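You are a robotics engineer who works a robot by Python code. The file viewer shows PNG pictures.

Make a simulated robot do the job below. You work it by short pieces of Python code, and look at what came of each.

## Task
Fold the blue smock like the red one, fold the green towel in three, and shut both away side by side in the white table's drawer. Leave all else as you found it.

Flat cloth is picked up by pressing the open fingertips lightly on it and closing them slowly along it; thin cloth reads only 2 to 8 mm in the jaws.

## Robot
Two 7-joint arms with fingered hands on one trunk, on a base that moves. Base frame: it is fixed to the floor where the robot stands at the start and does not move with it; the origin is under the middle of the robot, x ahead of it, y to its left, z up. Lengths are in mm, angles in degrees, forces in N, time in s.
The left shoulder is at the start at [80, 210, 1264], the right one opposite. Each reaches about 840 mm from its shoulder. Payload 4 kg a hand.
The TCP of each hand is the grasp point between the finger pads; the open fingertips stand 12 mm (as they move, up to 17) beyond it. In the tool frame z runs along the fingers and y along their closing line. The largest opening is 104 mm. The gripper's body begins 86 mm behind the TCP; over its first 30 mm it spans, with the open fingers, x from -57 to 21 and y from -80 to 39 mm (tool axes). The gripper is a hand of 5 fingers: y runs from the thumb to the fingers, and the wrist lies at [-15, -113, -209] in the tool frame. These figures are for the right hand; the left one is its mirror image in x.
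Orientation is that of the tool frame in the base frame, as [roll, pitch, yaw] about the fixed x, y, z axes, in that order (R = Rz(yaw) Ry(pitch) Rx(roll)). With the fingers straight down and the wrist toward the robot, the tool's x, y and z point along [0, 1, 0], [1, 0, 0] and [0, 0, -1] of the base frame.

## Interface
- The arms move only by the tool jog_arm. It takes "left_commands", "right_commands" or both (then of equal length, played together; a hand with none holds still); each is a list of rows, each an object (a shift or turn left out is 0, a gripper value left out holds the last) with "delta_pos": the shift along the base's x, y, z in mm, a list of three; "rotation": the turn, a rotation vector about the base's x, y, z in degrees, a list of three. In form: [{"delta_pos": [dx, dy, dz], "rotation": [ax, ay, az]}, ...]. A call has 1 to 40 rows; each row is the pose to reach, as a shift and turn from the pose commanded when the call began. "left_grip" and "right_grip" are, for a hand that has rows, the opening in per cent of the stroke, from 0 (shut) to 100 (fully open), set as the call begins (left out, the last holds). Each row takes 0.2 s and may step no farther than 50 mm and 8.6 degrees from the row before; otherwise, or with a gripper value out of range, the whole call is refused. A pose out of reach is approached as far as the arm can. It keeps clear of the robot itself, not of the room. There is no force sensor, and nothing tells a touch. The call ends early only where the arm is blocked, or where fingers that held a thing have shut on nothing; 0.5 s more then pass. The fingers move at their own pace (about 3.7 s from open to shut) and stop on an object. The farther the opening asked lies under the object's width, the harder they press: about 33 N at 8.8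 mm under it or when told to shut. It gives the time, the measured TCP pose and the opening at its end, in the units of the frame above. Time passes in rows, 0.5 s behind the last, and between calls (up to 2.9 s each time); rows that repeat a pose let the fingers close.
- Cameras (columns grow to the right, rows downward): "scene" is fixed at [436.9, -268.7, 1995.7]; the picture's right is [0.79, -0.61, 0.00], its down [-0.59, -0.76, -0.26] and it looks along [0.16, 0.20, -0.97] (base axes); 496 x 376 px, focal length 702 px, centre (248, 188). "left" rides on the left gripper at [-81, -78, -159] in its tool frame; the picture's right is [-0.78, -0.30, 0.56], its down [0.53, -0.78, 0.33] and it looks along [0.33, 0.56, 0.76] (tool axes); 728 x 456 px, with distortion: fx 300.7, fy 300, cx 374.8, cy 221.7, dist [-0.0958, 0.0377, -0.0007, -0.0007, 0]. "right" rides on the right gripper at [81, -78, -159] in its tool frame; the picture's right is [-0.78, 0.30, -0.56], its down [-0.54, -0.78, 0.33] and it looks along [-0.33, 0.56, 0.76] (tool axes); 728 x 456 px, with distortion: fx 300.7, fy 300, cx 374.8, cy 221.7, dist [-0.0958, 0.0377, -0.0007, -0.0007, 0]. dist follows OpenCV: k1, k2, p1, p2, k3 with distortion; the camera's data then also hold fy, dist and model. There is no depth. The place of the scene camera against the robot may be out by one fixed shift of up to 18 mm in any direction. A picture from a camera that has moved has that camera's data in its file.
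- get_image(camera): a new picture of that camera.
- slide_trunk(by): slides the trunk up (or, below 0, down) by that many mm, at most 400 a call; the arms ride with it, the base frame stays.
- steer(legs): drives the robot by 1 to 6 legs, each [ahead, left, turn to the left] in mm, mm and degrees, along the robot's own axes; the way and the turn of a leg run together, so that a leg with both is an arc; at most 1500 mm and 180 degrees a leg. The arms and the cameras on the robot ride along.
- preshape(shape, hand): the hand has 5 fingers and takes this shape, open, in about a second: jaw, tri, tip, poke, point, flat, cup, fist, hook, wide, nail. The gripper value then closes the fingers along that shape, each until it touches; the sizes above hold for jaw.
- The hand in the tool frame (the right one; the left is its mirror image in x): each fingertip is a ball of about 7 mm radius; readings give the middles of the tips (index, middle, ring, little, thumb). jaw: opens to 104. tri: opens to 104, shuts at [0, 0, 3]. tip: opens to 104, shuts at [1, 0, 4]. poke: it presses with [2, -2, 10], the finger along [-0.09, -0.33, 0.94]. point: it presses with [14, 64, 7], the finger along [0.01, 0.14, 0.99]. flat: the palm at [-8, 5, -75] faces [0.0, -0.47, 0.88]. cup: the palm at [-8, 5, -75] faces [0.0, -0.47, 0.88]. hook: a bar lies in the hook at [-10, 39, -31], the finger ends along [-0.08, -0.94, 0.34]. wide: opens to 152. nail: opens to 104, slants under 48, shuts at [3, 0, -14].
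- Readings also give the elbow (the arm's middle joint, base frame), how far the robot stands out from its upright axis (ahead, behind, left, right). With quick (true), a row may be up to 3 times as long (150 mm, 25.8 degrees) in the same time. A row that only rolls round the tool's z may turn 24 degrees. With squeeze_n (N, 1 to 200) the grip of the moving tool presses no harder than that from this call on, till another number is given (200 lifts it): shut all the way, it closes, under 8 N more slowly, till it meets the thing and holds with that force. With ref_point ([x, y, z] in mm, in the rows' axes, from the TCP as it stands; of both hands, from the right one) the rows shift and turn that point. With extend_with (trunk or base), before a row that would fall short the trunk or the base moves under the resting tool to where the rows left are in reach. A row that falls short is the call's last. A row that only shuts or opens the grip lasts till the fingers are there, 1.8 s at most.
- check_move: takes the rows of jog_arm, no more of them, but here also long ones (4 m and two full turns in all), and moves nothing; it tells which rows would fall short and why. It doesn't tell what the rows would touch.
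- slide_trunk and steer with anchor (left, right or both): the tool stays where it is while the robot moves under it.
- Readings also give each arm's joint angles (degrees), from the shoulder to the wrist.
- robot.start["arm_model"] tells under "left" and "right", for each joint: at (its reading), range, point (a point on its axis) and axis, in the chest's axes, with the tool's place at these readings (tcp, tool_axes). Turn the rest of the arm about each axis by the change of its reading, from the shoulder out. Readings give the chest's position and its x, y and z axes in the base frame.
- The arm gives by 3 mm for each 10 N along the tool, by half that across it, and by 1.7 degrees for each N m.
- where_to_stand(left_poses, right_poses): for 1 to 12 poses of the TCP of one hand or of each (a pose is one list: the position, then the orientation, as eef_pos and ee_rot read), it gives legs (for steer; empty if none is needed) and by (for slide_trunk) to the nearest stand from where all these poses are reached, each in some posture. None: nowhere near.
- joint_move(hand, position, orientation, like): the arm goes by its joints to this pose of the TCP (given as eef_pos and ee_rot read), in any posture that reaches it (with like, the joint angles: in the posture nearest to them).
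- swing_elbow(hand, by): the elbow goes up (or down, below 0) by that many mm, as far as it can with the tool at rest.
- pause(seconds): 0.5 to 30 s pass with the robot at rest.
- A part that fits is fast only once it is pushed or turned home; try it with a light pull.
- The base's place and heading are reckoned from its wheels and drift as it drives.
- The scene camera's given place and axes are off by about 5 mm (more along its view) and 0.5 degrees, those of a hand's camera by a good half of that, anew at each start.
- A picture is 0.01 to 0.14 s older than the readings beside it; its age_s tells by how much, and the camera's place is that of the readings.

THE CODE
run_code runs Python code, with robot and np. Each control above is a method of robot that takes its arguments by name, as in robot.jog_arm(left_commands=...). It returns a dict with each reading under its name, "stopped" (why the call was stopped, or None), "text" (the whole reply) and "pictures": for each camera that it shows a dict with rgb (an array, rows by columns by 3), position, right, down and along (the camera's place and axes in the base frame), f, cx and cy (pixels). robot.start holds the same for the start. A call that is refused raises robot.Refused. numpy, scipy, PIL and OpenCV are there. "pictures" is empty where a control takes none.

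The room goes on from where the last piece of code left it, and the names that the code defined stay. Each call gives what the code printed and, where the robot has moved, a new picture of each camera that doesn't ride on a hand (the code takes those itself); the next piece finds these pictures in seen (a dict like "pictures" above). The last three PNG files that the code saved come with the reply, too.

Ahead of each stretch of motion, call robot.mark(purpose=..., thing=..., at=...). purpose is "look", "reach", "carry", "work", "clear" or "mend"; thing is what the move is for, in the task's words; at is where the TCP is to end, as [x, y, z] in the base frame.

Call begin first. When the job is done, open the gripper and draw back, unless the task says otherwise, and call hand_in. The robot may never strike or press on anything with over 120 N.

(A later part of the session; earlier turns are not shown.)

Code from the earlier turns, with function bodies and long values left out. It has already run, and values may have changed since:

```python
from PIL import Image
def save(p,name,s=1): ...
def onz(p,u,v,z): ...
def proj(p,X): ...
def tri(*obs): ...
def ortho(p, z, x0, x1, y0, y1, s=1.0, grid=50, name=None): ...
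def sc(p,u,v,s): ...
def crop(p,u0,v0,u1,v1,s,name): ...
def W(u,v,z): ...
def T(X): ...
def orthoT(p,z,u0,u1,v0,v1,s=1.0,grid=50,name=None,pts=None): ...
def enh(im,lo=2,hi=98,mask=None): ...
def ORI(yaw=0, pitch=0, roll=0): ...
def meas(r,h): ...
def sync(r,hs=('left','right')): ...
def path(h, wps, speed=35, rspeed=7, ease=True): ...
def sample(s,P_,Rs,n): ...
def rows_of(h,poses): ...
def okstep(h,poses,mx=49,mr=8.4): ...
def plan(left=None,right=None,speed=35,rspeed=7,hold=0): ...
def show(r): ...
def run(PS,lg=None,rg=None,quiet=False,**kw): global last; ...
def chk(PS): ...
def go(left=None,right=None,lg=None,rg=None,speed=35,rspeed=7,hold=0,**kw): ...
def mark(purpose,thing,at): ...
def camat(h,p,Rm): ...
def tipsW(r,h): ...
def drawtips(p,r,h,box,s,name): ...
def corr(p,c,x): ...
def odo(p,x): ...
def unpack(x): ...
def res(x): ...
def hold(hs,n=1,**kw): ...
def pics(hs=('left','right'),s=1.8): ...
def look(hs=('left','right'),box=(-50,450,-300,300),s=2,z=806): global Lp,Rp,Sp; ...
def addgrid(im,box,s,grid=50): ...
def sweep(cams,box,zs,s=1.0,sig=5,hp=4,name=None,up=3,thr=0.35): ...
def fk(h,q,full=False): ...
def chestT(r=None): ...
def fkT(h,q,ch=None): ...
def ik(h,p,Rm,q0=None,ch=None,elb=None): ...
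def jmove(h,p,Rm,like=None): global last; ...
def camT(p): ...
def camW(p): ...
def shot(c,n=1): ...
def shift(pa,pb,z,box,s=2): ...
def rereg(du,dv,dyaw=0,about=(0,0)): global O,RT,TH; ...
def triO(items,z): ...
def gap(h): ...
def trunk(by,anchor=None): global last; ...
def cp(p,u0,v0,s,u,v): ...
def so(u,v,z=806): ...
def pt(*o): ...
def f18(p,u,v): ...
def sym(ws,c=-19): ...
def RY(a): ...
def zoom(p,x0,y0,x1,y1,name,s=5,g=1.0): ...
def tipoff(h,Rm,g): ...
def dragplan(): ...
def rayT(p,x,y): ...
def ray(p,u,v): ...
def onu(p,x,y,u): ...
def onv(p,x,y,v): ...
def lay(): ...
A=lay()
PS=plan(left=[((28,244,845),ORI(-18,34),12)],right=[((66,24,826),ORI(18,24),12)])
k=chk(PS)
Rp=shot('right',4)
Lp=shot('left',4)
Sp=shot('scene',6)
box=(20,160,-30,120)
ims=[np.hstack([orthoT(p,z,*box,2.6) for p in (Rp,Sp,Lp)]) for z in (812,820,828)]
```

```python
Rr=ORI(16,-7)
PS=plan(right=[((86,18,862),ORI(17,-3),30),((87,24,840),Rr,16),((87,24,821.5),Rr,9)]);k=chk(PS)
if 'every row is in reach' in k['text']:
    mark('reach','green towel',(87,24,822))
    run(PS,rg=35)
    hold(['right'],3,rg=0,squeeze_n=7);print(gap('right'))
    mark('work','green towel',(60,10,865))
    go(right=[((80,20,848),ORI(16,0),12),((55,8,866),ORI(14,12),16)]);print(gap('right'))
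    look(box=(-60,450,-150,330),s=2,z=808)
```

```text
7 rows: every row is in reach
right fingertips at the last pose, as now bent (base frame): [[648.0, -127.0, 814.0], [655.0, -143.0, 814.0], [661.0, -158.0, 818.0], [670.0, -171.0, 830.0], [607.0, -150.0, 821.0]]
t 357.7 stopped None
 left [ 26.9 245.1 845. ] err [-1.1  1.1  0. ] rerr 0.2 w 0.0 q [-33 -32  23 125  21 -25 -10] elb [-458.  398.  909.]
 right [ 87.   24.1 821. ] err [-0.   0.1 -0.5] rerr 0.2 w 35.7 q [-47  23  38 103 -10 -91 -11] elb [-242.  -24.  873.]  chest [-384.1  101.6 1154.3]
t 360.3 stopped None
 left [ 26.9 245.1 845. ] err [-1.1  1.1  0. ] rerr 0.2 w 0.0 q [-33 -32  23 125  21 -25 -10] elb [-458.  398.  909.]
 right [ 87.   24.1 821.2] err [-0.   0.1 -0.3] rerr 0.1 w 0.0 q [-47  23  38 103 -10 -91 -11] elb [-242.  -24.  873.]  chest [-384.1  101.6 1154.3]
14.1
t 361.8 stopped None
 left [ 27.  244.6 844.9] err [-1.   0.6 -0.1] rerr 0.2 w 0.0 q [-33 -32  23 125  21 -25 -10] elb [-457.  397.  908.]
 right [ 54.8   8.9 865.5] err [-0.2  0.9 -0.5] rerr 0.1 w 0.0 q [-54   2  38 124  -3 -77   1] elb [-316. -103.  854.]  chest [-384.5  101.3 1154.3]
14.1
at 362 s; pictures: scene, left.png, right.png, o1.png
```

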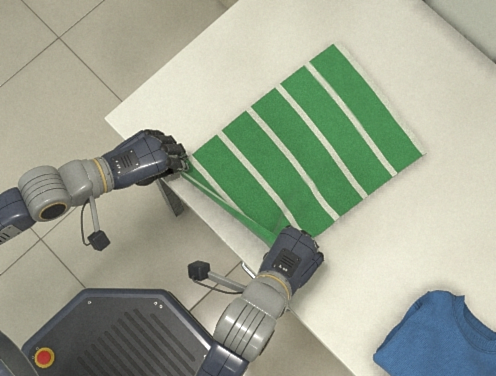

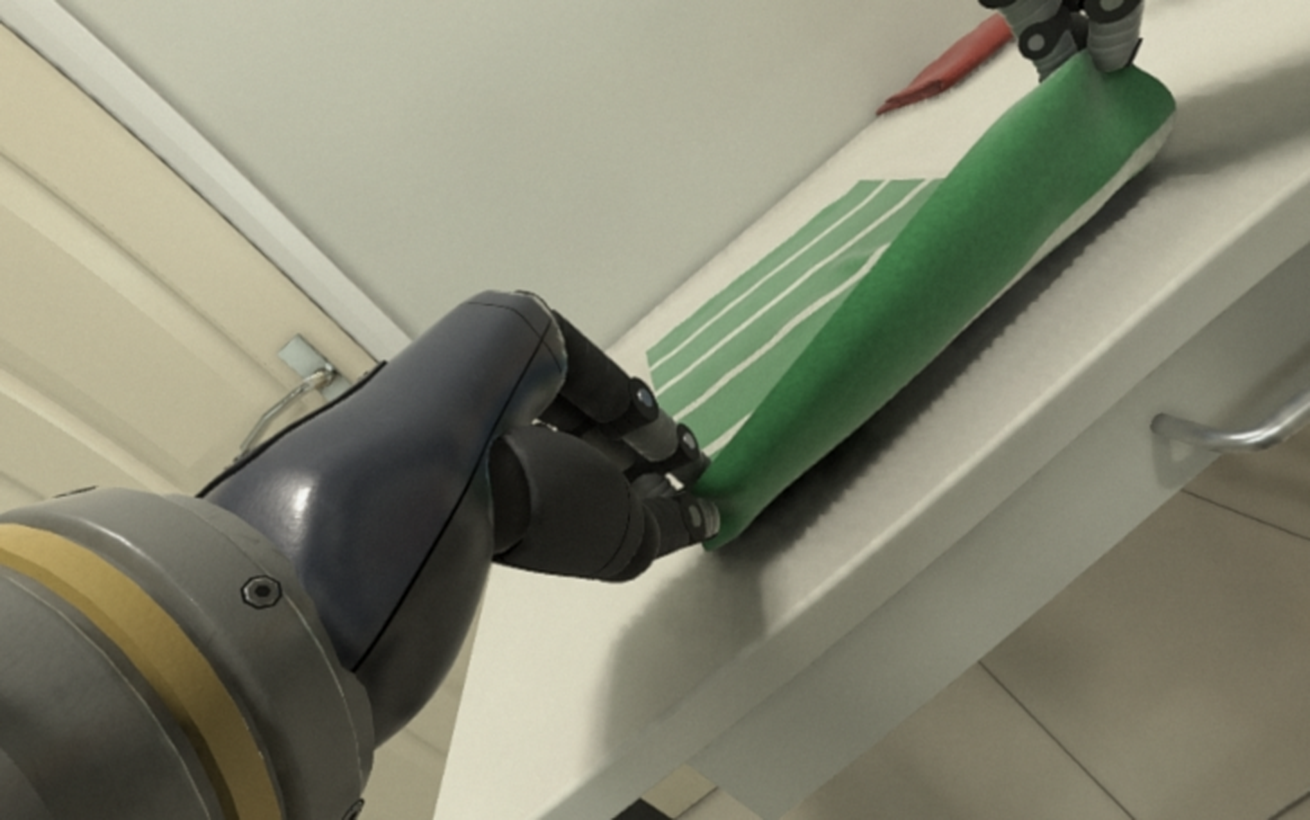

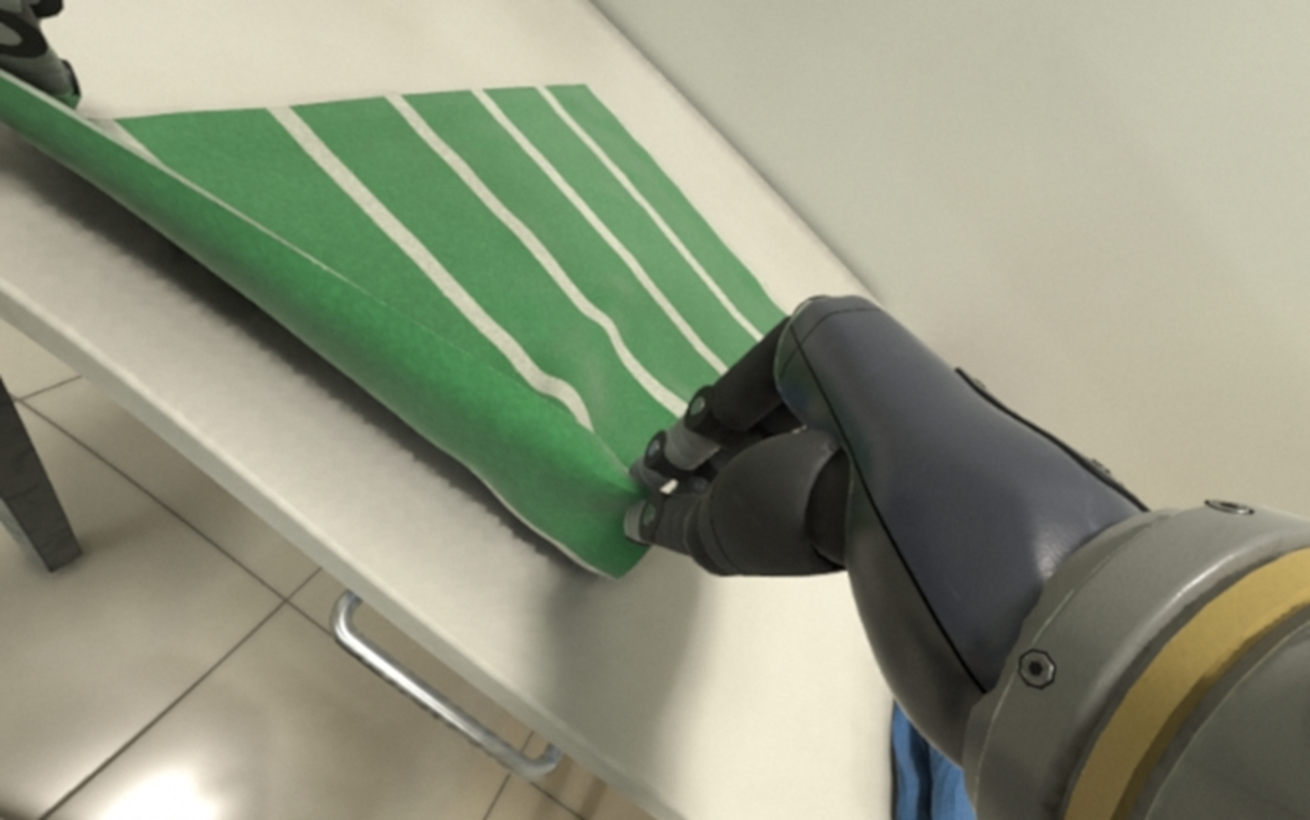

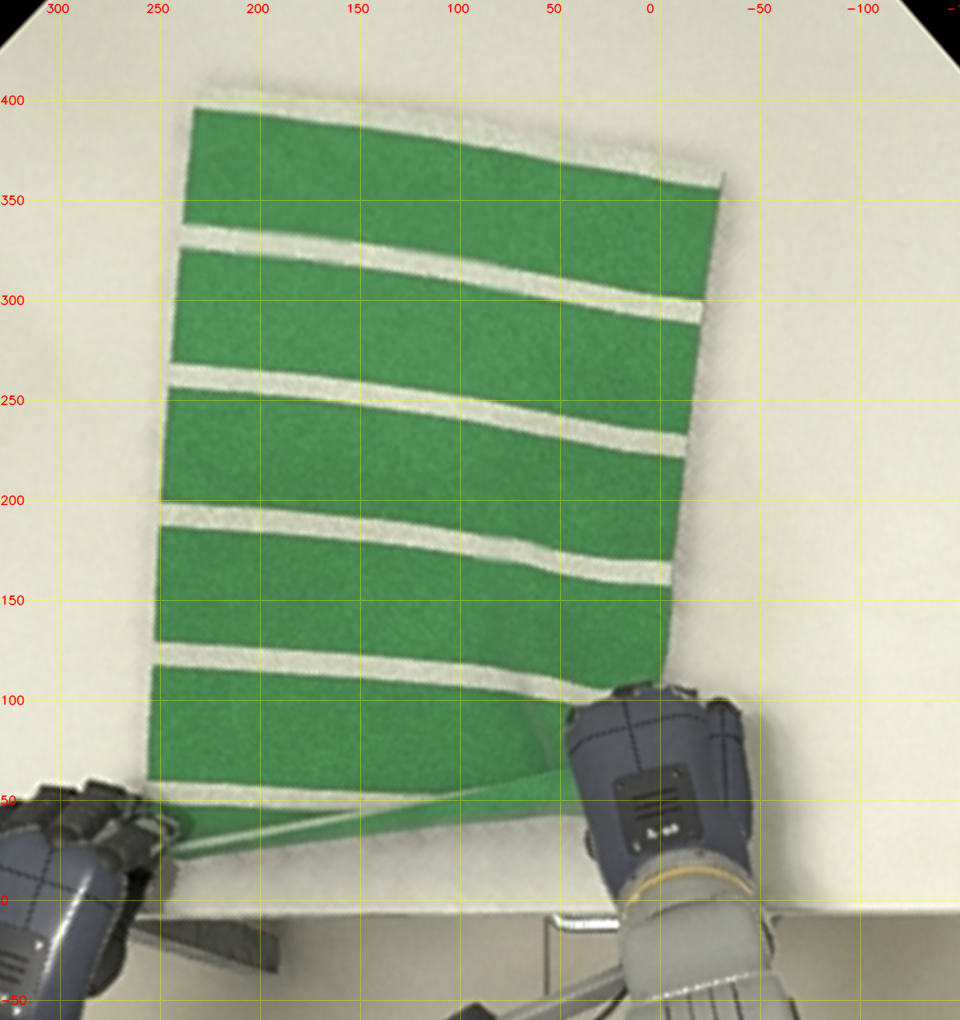

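```python
PS=plan(left=[((8,246,845),ORI(-14,36),14),((-33,247,838),ORI(-10,38),12)],right=[((8,0,862),ORI(12,26),16),((-33,-1,838),ORI(10,38),12)]);k=chk(PS)
if 'every row is in reach' in k['text']:
    mark('work','green towel',(-33,-1,838))
    run(PS);print(gap('left'),gap('right'))
    look(box=(-80,420,-130,350),s=2,z=806)
```

```text
7 rows: every row is in reach
left fingertips at the last pose, as now bent (base frame): [[493.0, 60.0, 837.0], [492.0, 78.0, 835.0], [488.0, 96.0, 836.0], [484.0, 111.0, 849.0], [481.0, 68.0, 829.0]]
right fingertips at the last pose, as now bent (base frame): [[519.0, -171.0, 837.0], [522.0, -188.0, 836.0], [520.0, -206.0, 837.0], [519.0, -222.0, 847.0], [509.0, -180.0, 828.0]]
t 363.8 stopped None
 left [-34.8 246.4 838.3] err [-1.8 -0.6  0.3] rerr 0.3 w 0.0 q [ -9 -48  -1 127   5  -4  -6] elb [-542.  347.  970.]
 right [-34.6   0.8 838.4] err [-1.6  1.8  0.4] rerr 0.5 w 0.0 q [-36 -44  -3 126 -74 -29  78] elb [-480. -242.  951.]  chest [-385.9  100.6 1154.5]
13.2 13.4
at 368 s; pictures: scene, left.png, right.png, o1.png
```

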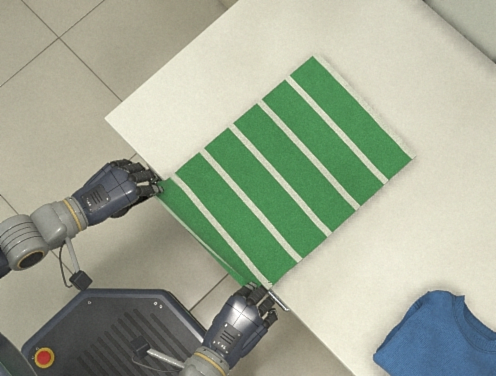

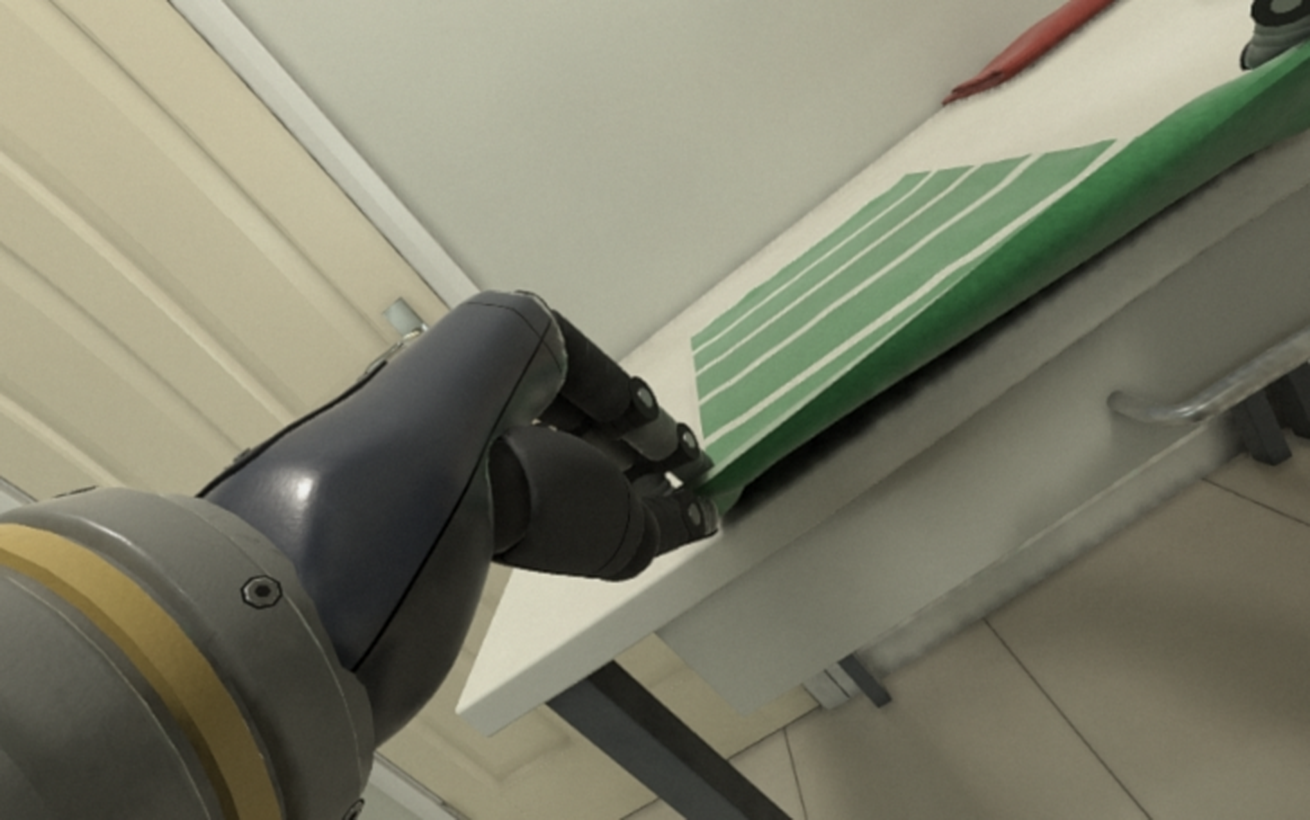

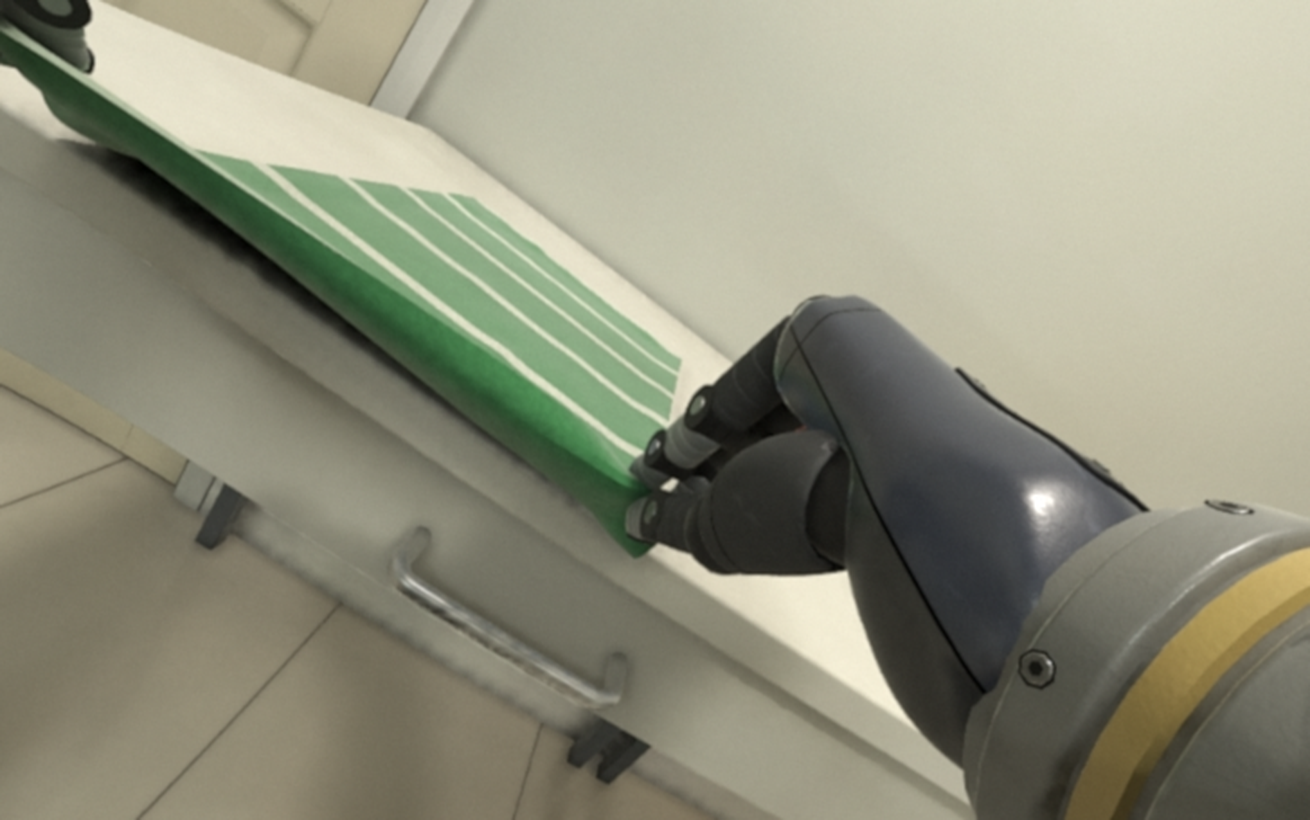

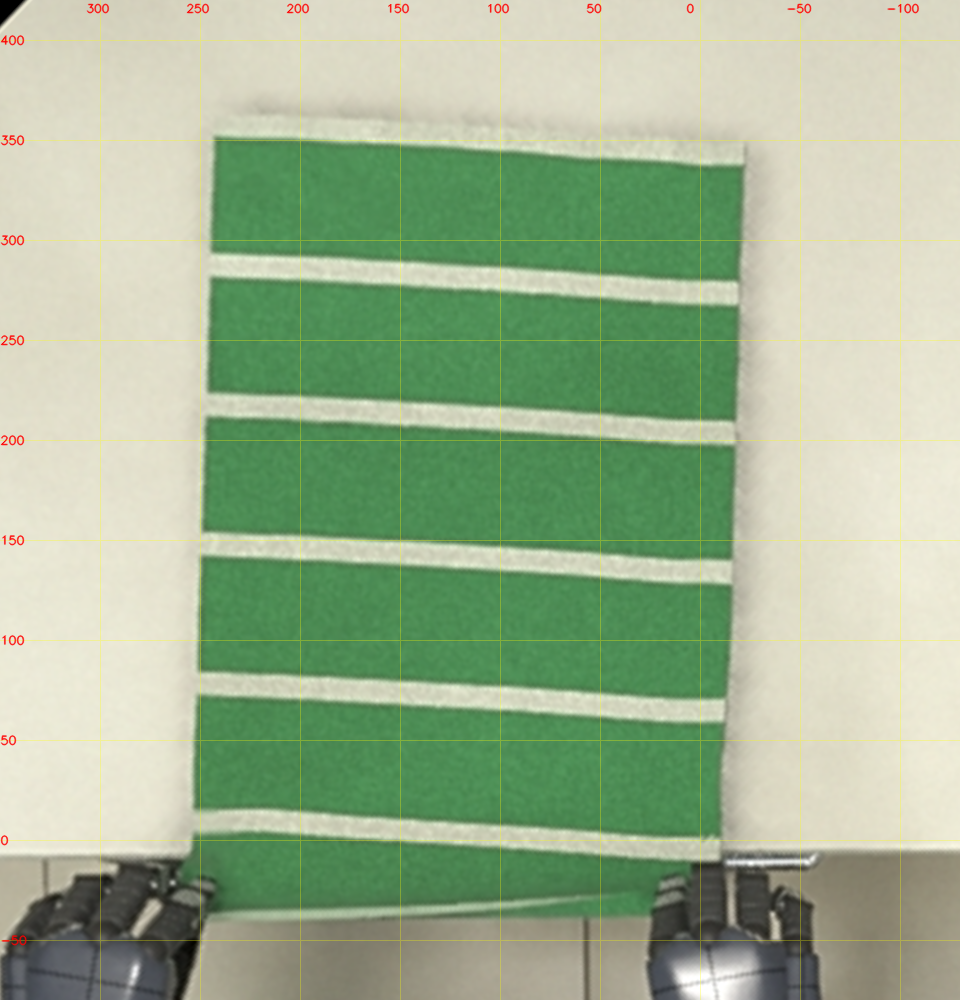

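```python
arc=[(-12,884,34,20),(32,914,24,26),(84,922,12,28),(140,901,0,26),(180,862,-10,20),(195,829,-12,12)]
Ls=[((u,246.5-7*(u+33)/228,z),ORI(-10,p),s_) for u,z,p,s_ in arc]
Rs=[((u-17*(u+33)/228,-1-6*(u+33)/228,z),ORI(8,p),s_) for u,z,p,s_ in arc]
PS=plan(left=Ls,right=Rs);k=chk(PS)
if 'every row is in reach' in k['text']:
    mark('work','green towel',(195,239,829))
    run(PS);print(gap('left'),gap('right'))
    look(box=(-80,420,-130,350),s=2,z=808)
```

```text
15 rows: every row is in reach
left fingertips at the last pose, as now bent (base frame): [[717.0, 77.0, 823.0], [716.0, 96.0, 824.0], [715.0, 113.0, 828.0], [721.0, 127.0, 840.0], [704.0, 85.0, 827.0]]
right fingertips at the last pose, as now bent (base frame): [[727.0, -154.0, 822.0], [729.0, -173.0, 823.0], [729.0, -189.0, 829.0], [737.0, -203.0, 840.0], [715.0, -164.0, 825.0]]
t 371.1 stopped None
 left [194.1 239.8 828.7] err [-0.9  0.3 -0.3] rerr 0.4 w 0.0 q [ -4  40  -3  76   3 -90  -2] elb [-133.  300.  910.]
 right [177.3  -4.9 828.7] err [-0.7  2.1 -0.3] rerr 0.4 w 0.0 q [-28  39  27  81 -14 -91  -9] elb [-153.  -16.  911.]  chest [-382.4  101.2 1154.6]
12.8 13.9
at 371 s; pictures: scene, left.png, right.png, o1.png
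```

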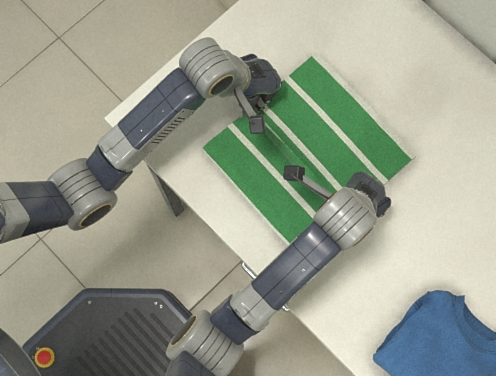

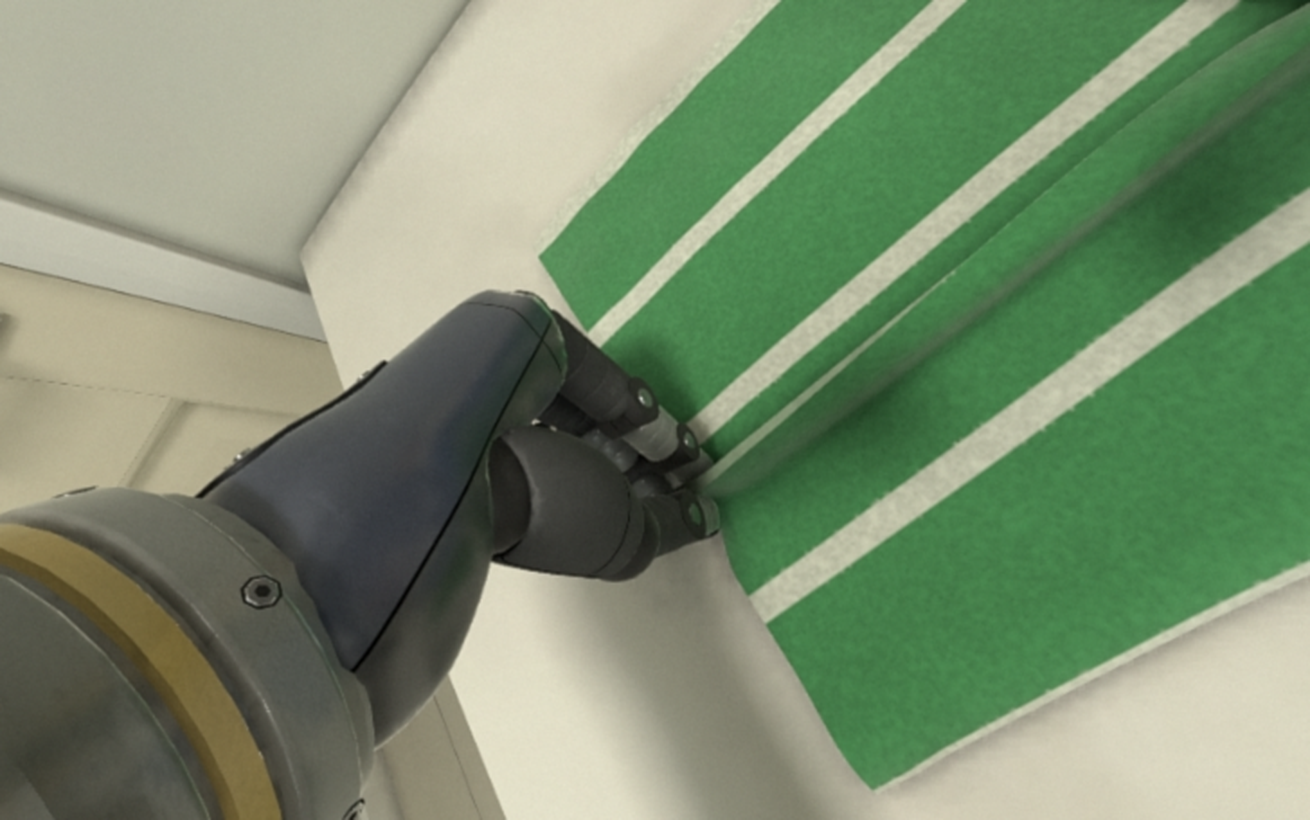

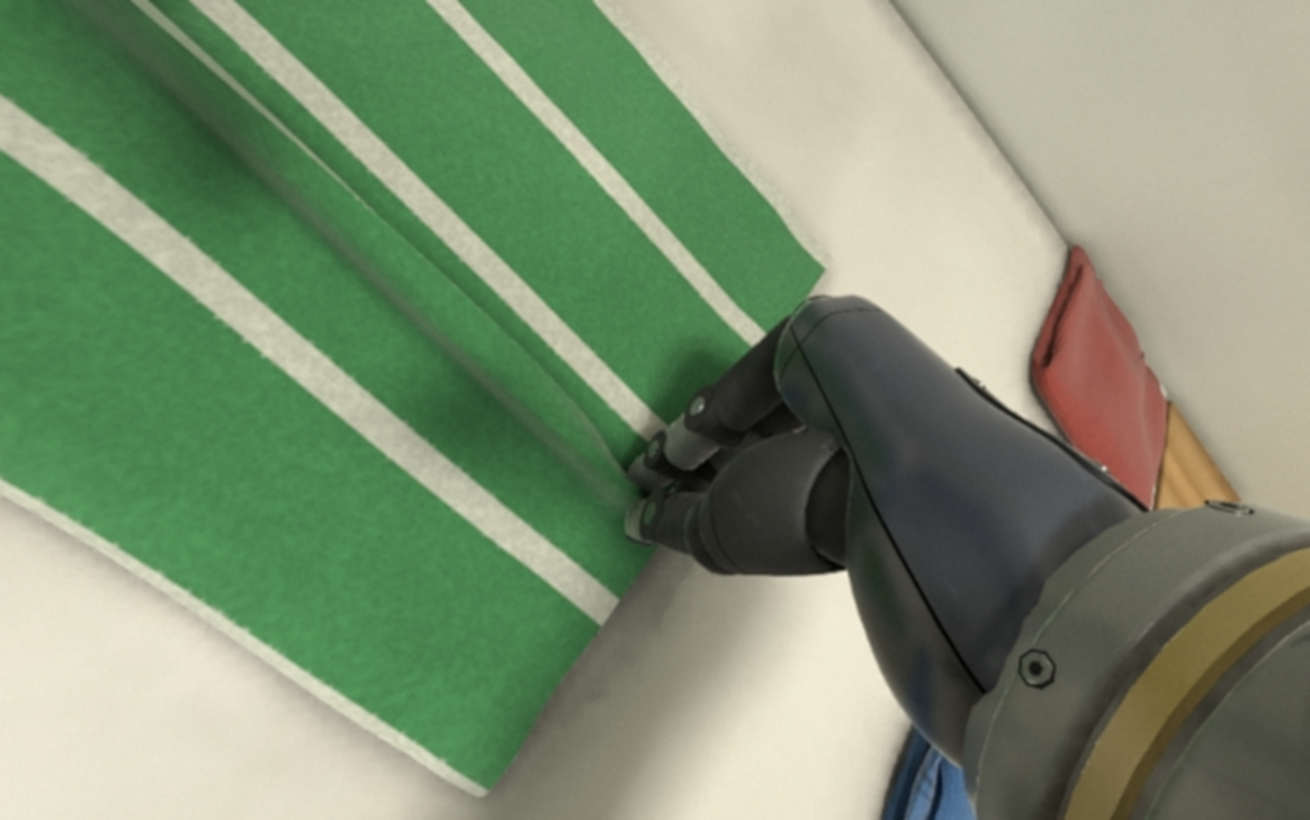

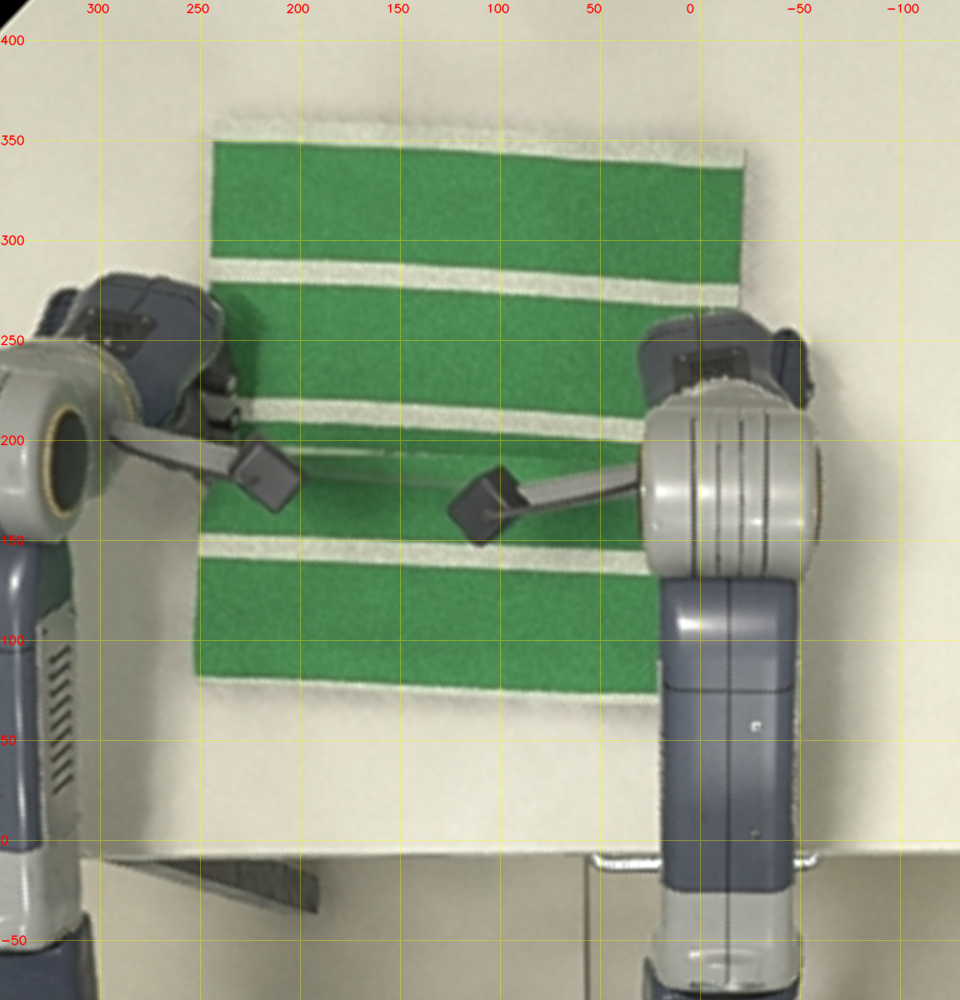

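```python
Ls=[((198,239,826.5),ORI(-10,-9),3),((226,238,826),ORI(-9,-2),8),((250,238,852),ORI(-8,1),18),((335,232,862),ORI(-6,2),30)]
Rs=[((181,-7,826.5),ORI(8,-9),3),((211,-8,826),ORI(7,-2),8),((236,-8,852),ORI(5,1),18),((322,-9,862),ORI(2,2),30)]
PS=plan(left=Ls,right=Rs);k=chk(PS)
if 'every row is in reach' in k['text']:
    mark('reach','green towel',(345,230,812))
    run(PS,lg=32,rg=32)
    look(box=(-20,420,-130,350),s=2,z=808)
```

```text
10 rows: every row is in reach
left fingertips at the last pose, as now bent (base frame): [[859.0, 85.0, 857.0], [855.0, 103.0, 857.0], [853.0, 120.0, 861.0], [856.0, 135.0, 874.0], [844.0, 91.0, 857.0]]
right fingertips at the last pose, as now bent (base frame): [[872.0, -142.0, 857.0], [873.0, -160.0, 857.0], [870.0, -177.0, 861.0], [874.0, -191.0, 873.0], [858.0, -150.0, 856.0]]
t 374.2 stopped None
 left [334.6 232.2 861.9] err [-0.4  0.2 -0.1] rerr 0.3 w 33.0 q [ -5  56  -2  49   2 -66   1] elb [-69. 293. 972.]
 right [322.9  -8.7 860.5] err [ 0.9  0.3 -1.5] rerr 0.2 w 34.0 q [-20  55  24  54 -19 -66  -3] elb [-85. -20. 969.]  chest [-381.5  101.1 1154.6]
at 374 s; pictures: scene, left.png, right.png, o1.png
```

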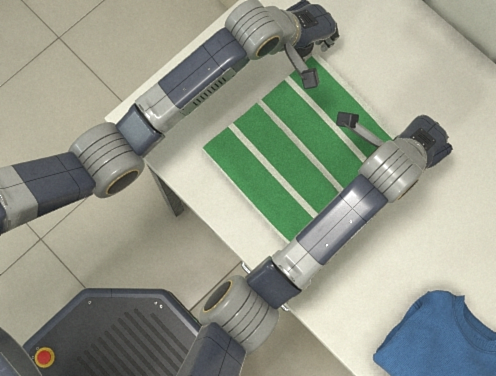

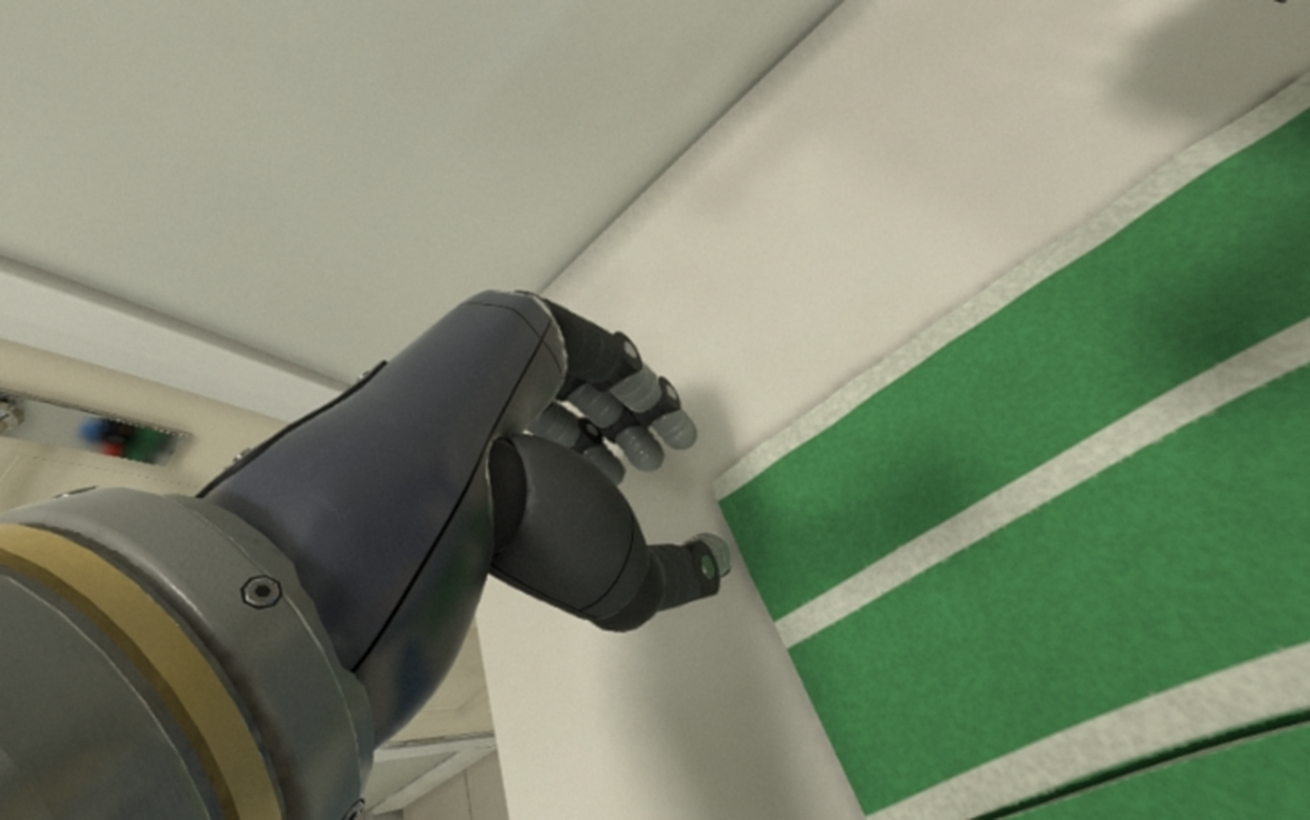

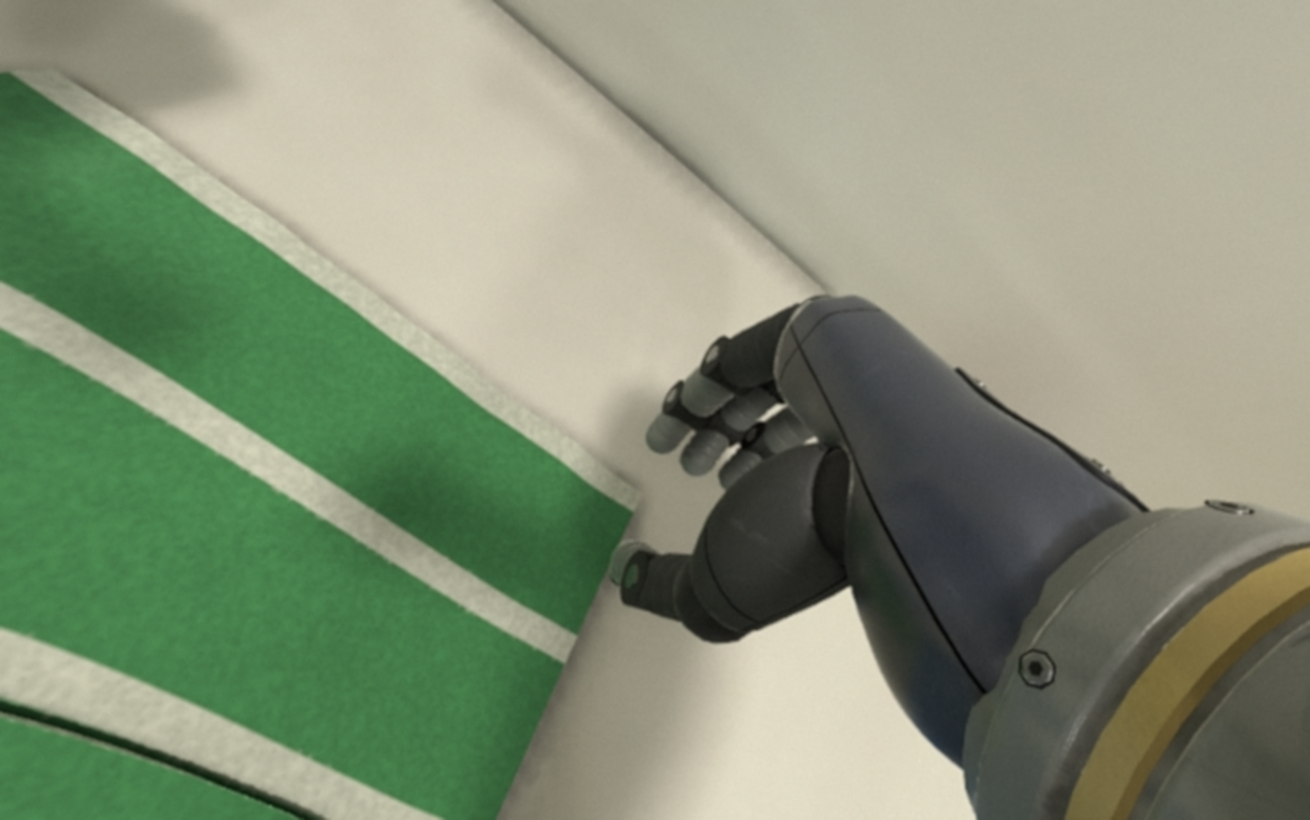

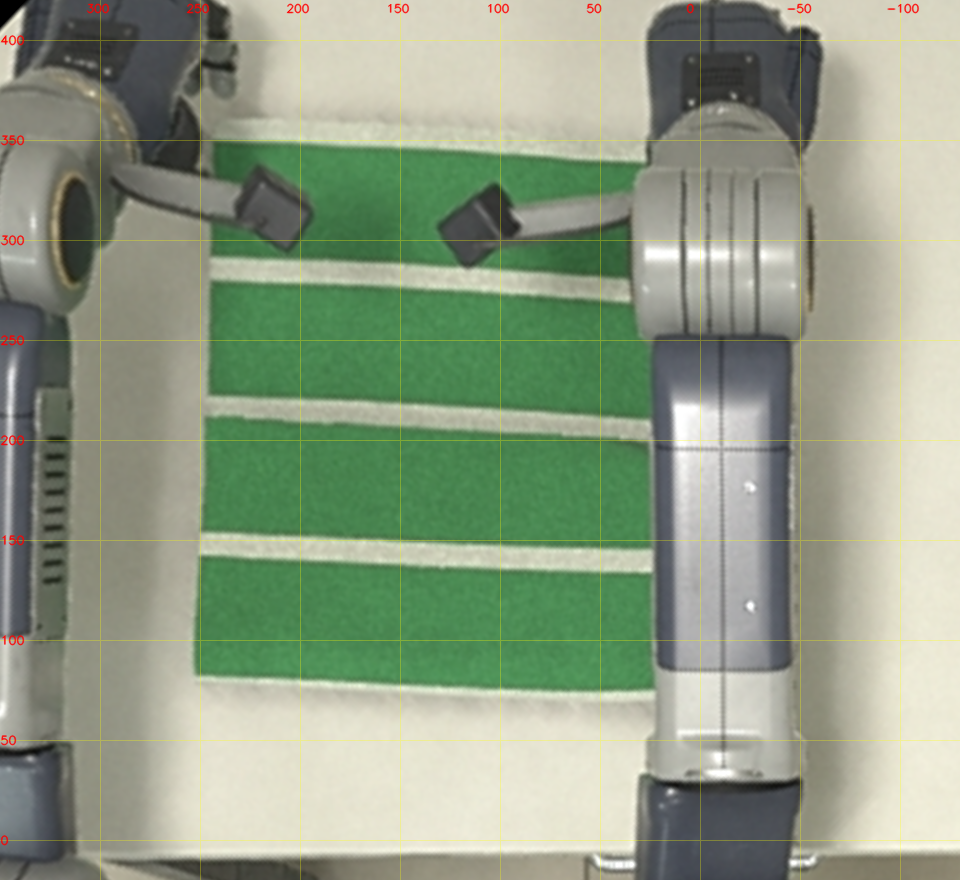

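```python
Sp=shot('scene',12);Rp=shot('right',4);Lp=shot('left',4)
orthoT(Sp,811,150,250,-20,120,8,name='a.png')
zoom(Rp,0,330,320,456,'b.png',4,0.8)
print(T(onz(Lp,712/1.8,483/1.8,806)),T(onz(Rp,643/1.8,492/1.8,806)))
```

```text
[361.4 241.5 806. ] [349.5 -24.1 806. ]
at 374 s; pictures: a.png, b.png
```

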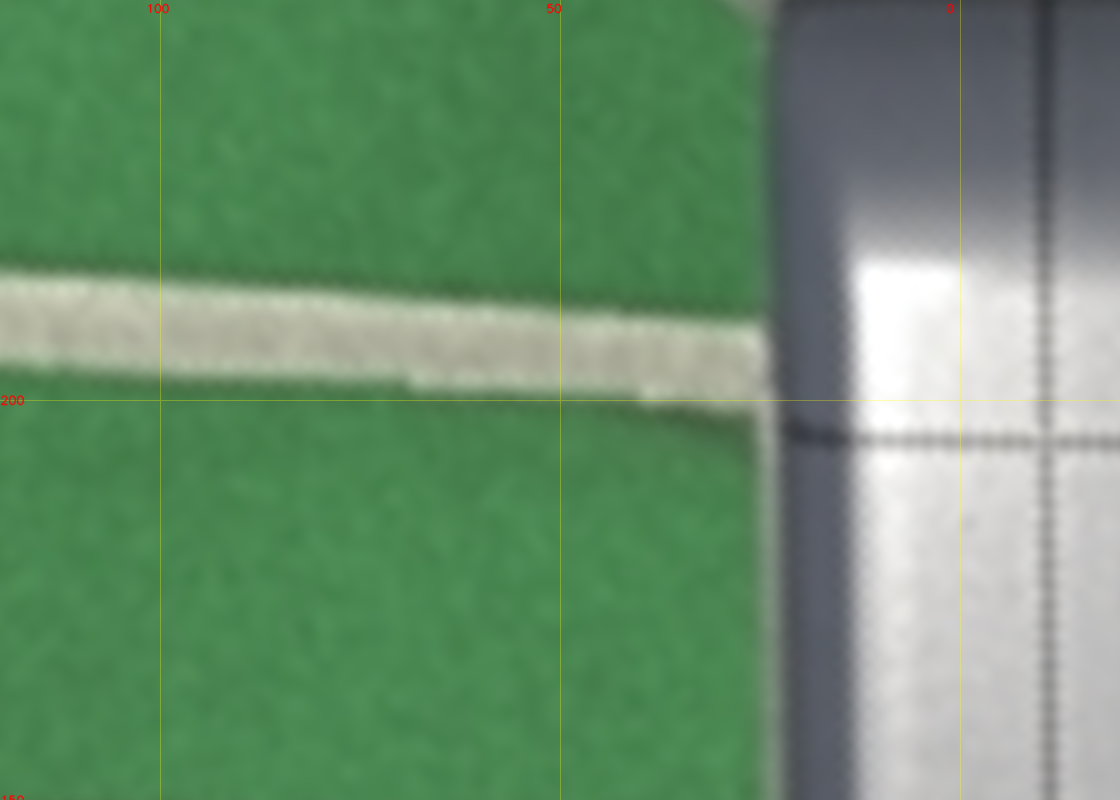

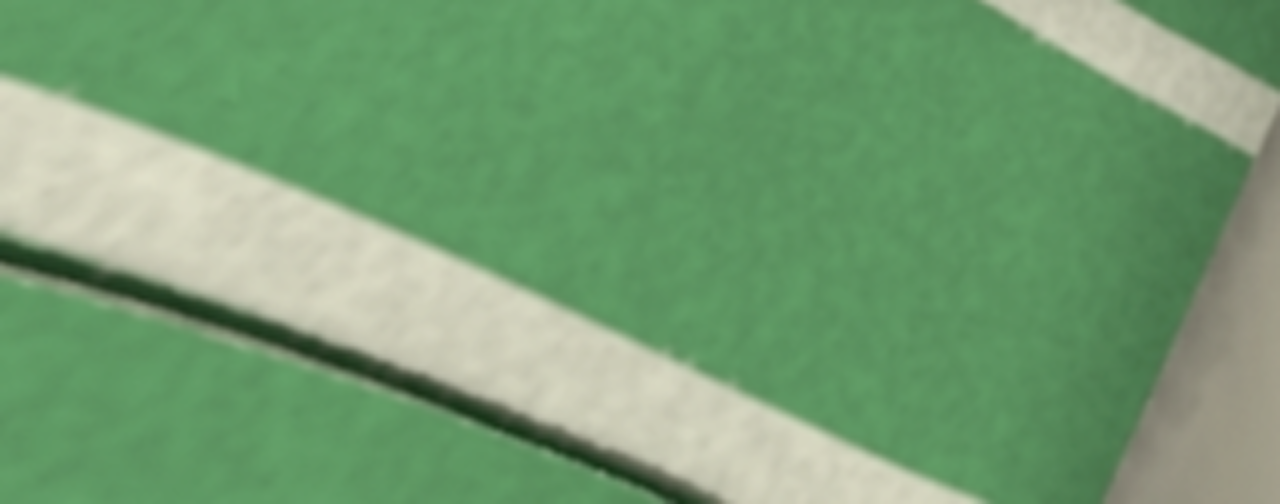

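```python
PS=plan(right=[((175,-75,880),ORI(40,5),35)]);k=chk(PS)
if 'every row is in reach' in k['text']:
    mark('mend','green towel',(170,-10,830))
    run(PS)
    look(hs=('right',),box=(40,300,-100,160),s=3.5,z=810)
    Rp=shot('right',4);zoom(Rp,200,150,400,330,'a.png',5.5,0.7)
```

```text
6 rows: every row is in reach
right fingertips at the last pose, as now bent (base frame): [[740.0, -208.0, 878.0], [752.0, -220.0, 878.0], [764.0, -231.0, 882.0], [775.0, -241.0, 894.0], [711.0, -248.0, 874.0]]
t 376.4 stopped None
 left [334.4 231.9 861.8] err [-0.6 -0.1 -0.2] rerr 0.3 w 33.0 q [ -5  56  -2  49   2 -66   1] elb [-69. 293. 972.]
 right [175.3 -74.6 879.2] err [ 0.3  0.4 -0.8] rerr 0.2 w 34.0 q [-12  38  30  90  16 -98 -51] elb [-141.  -63.  906.]  chest [-381.9  100.8 1155. ]
at 376 s; pictures: scene, right.png, o1.png, a.png
```

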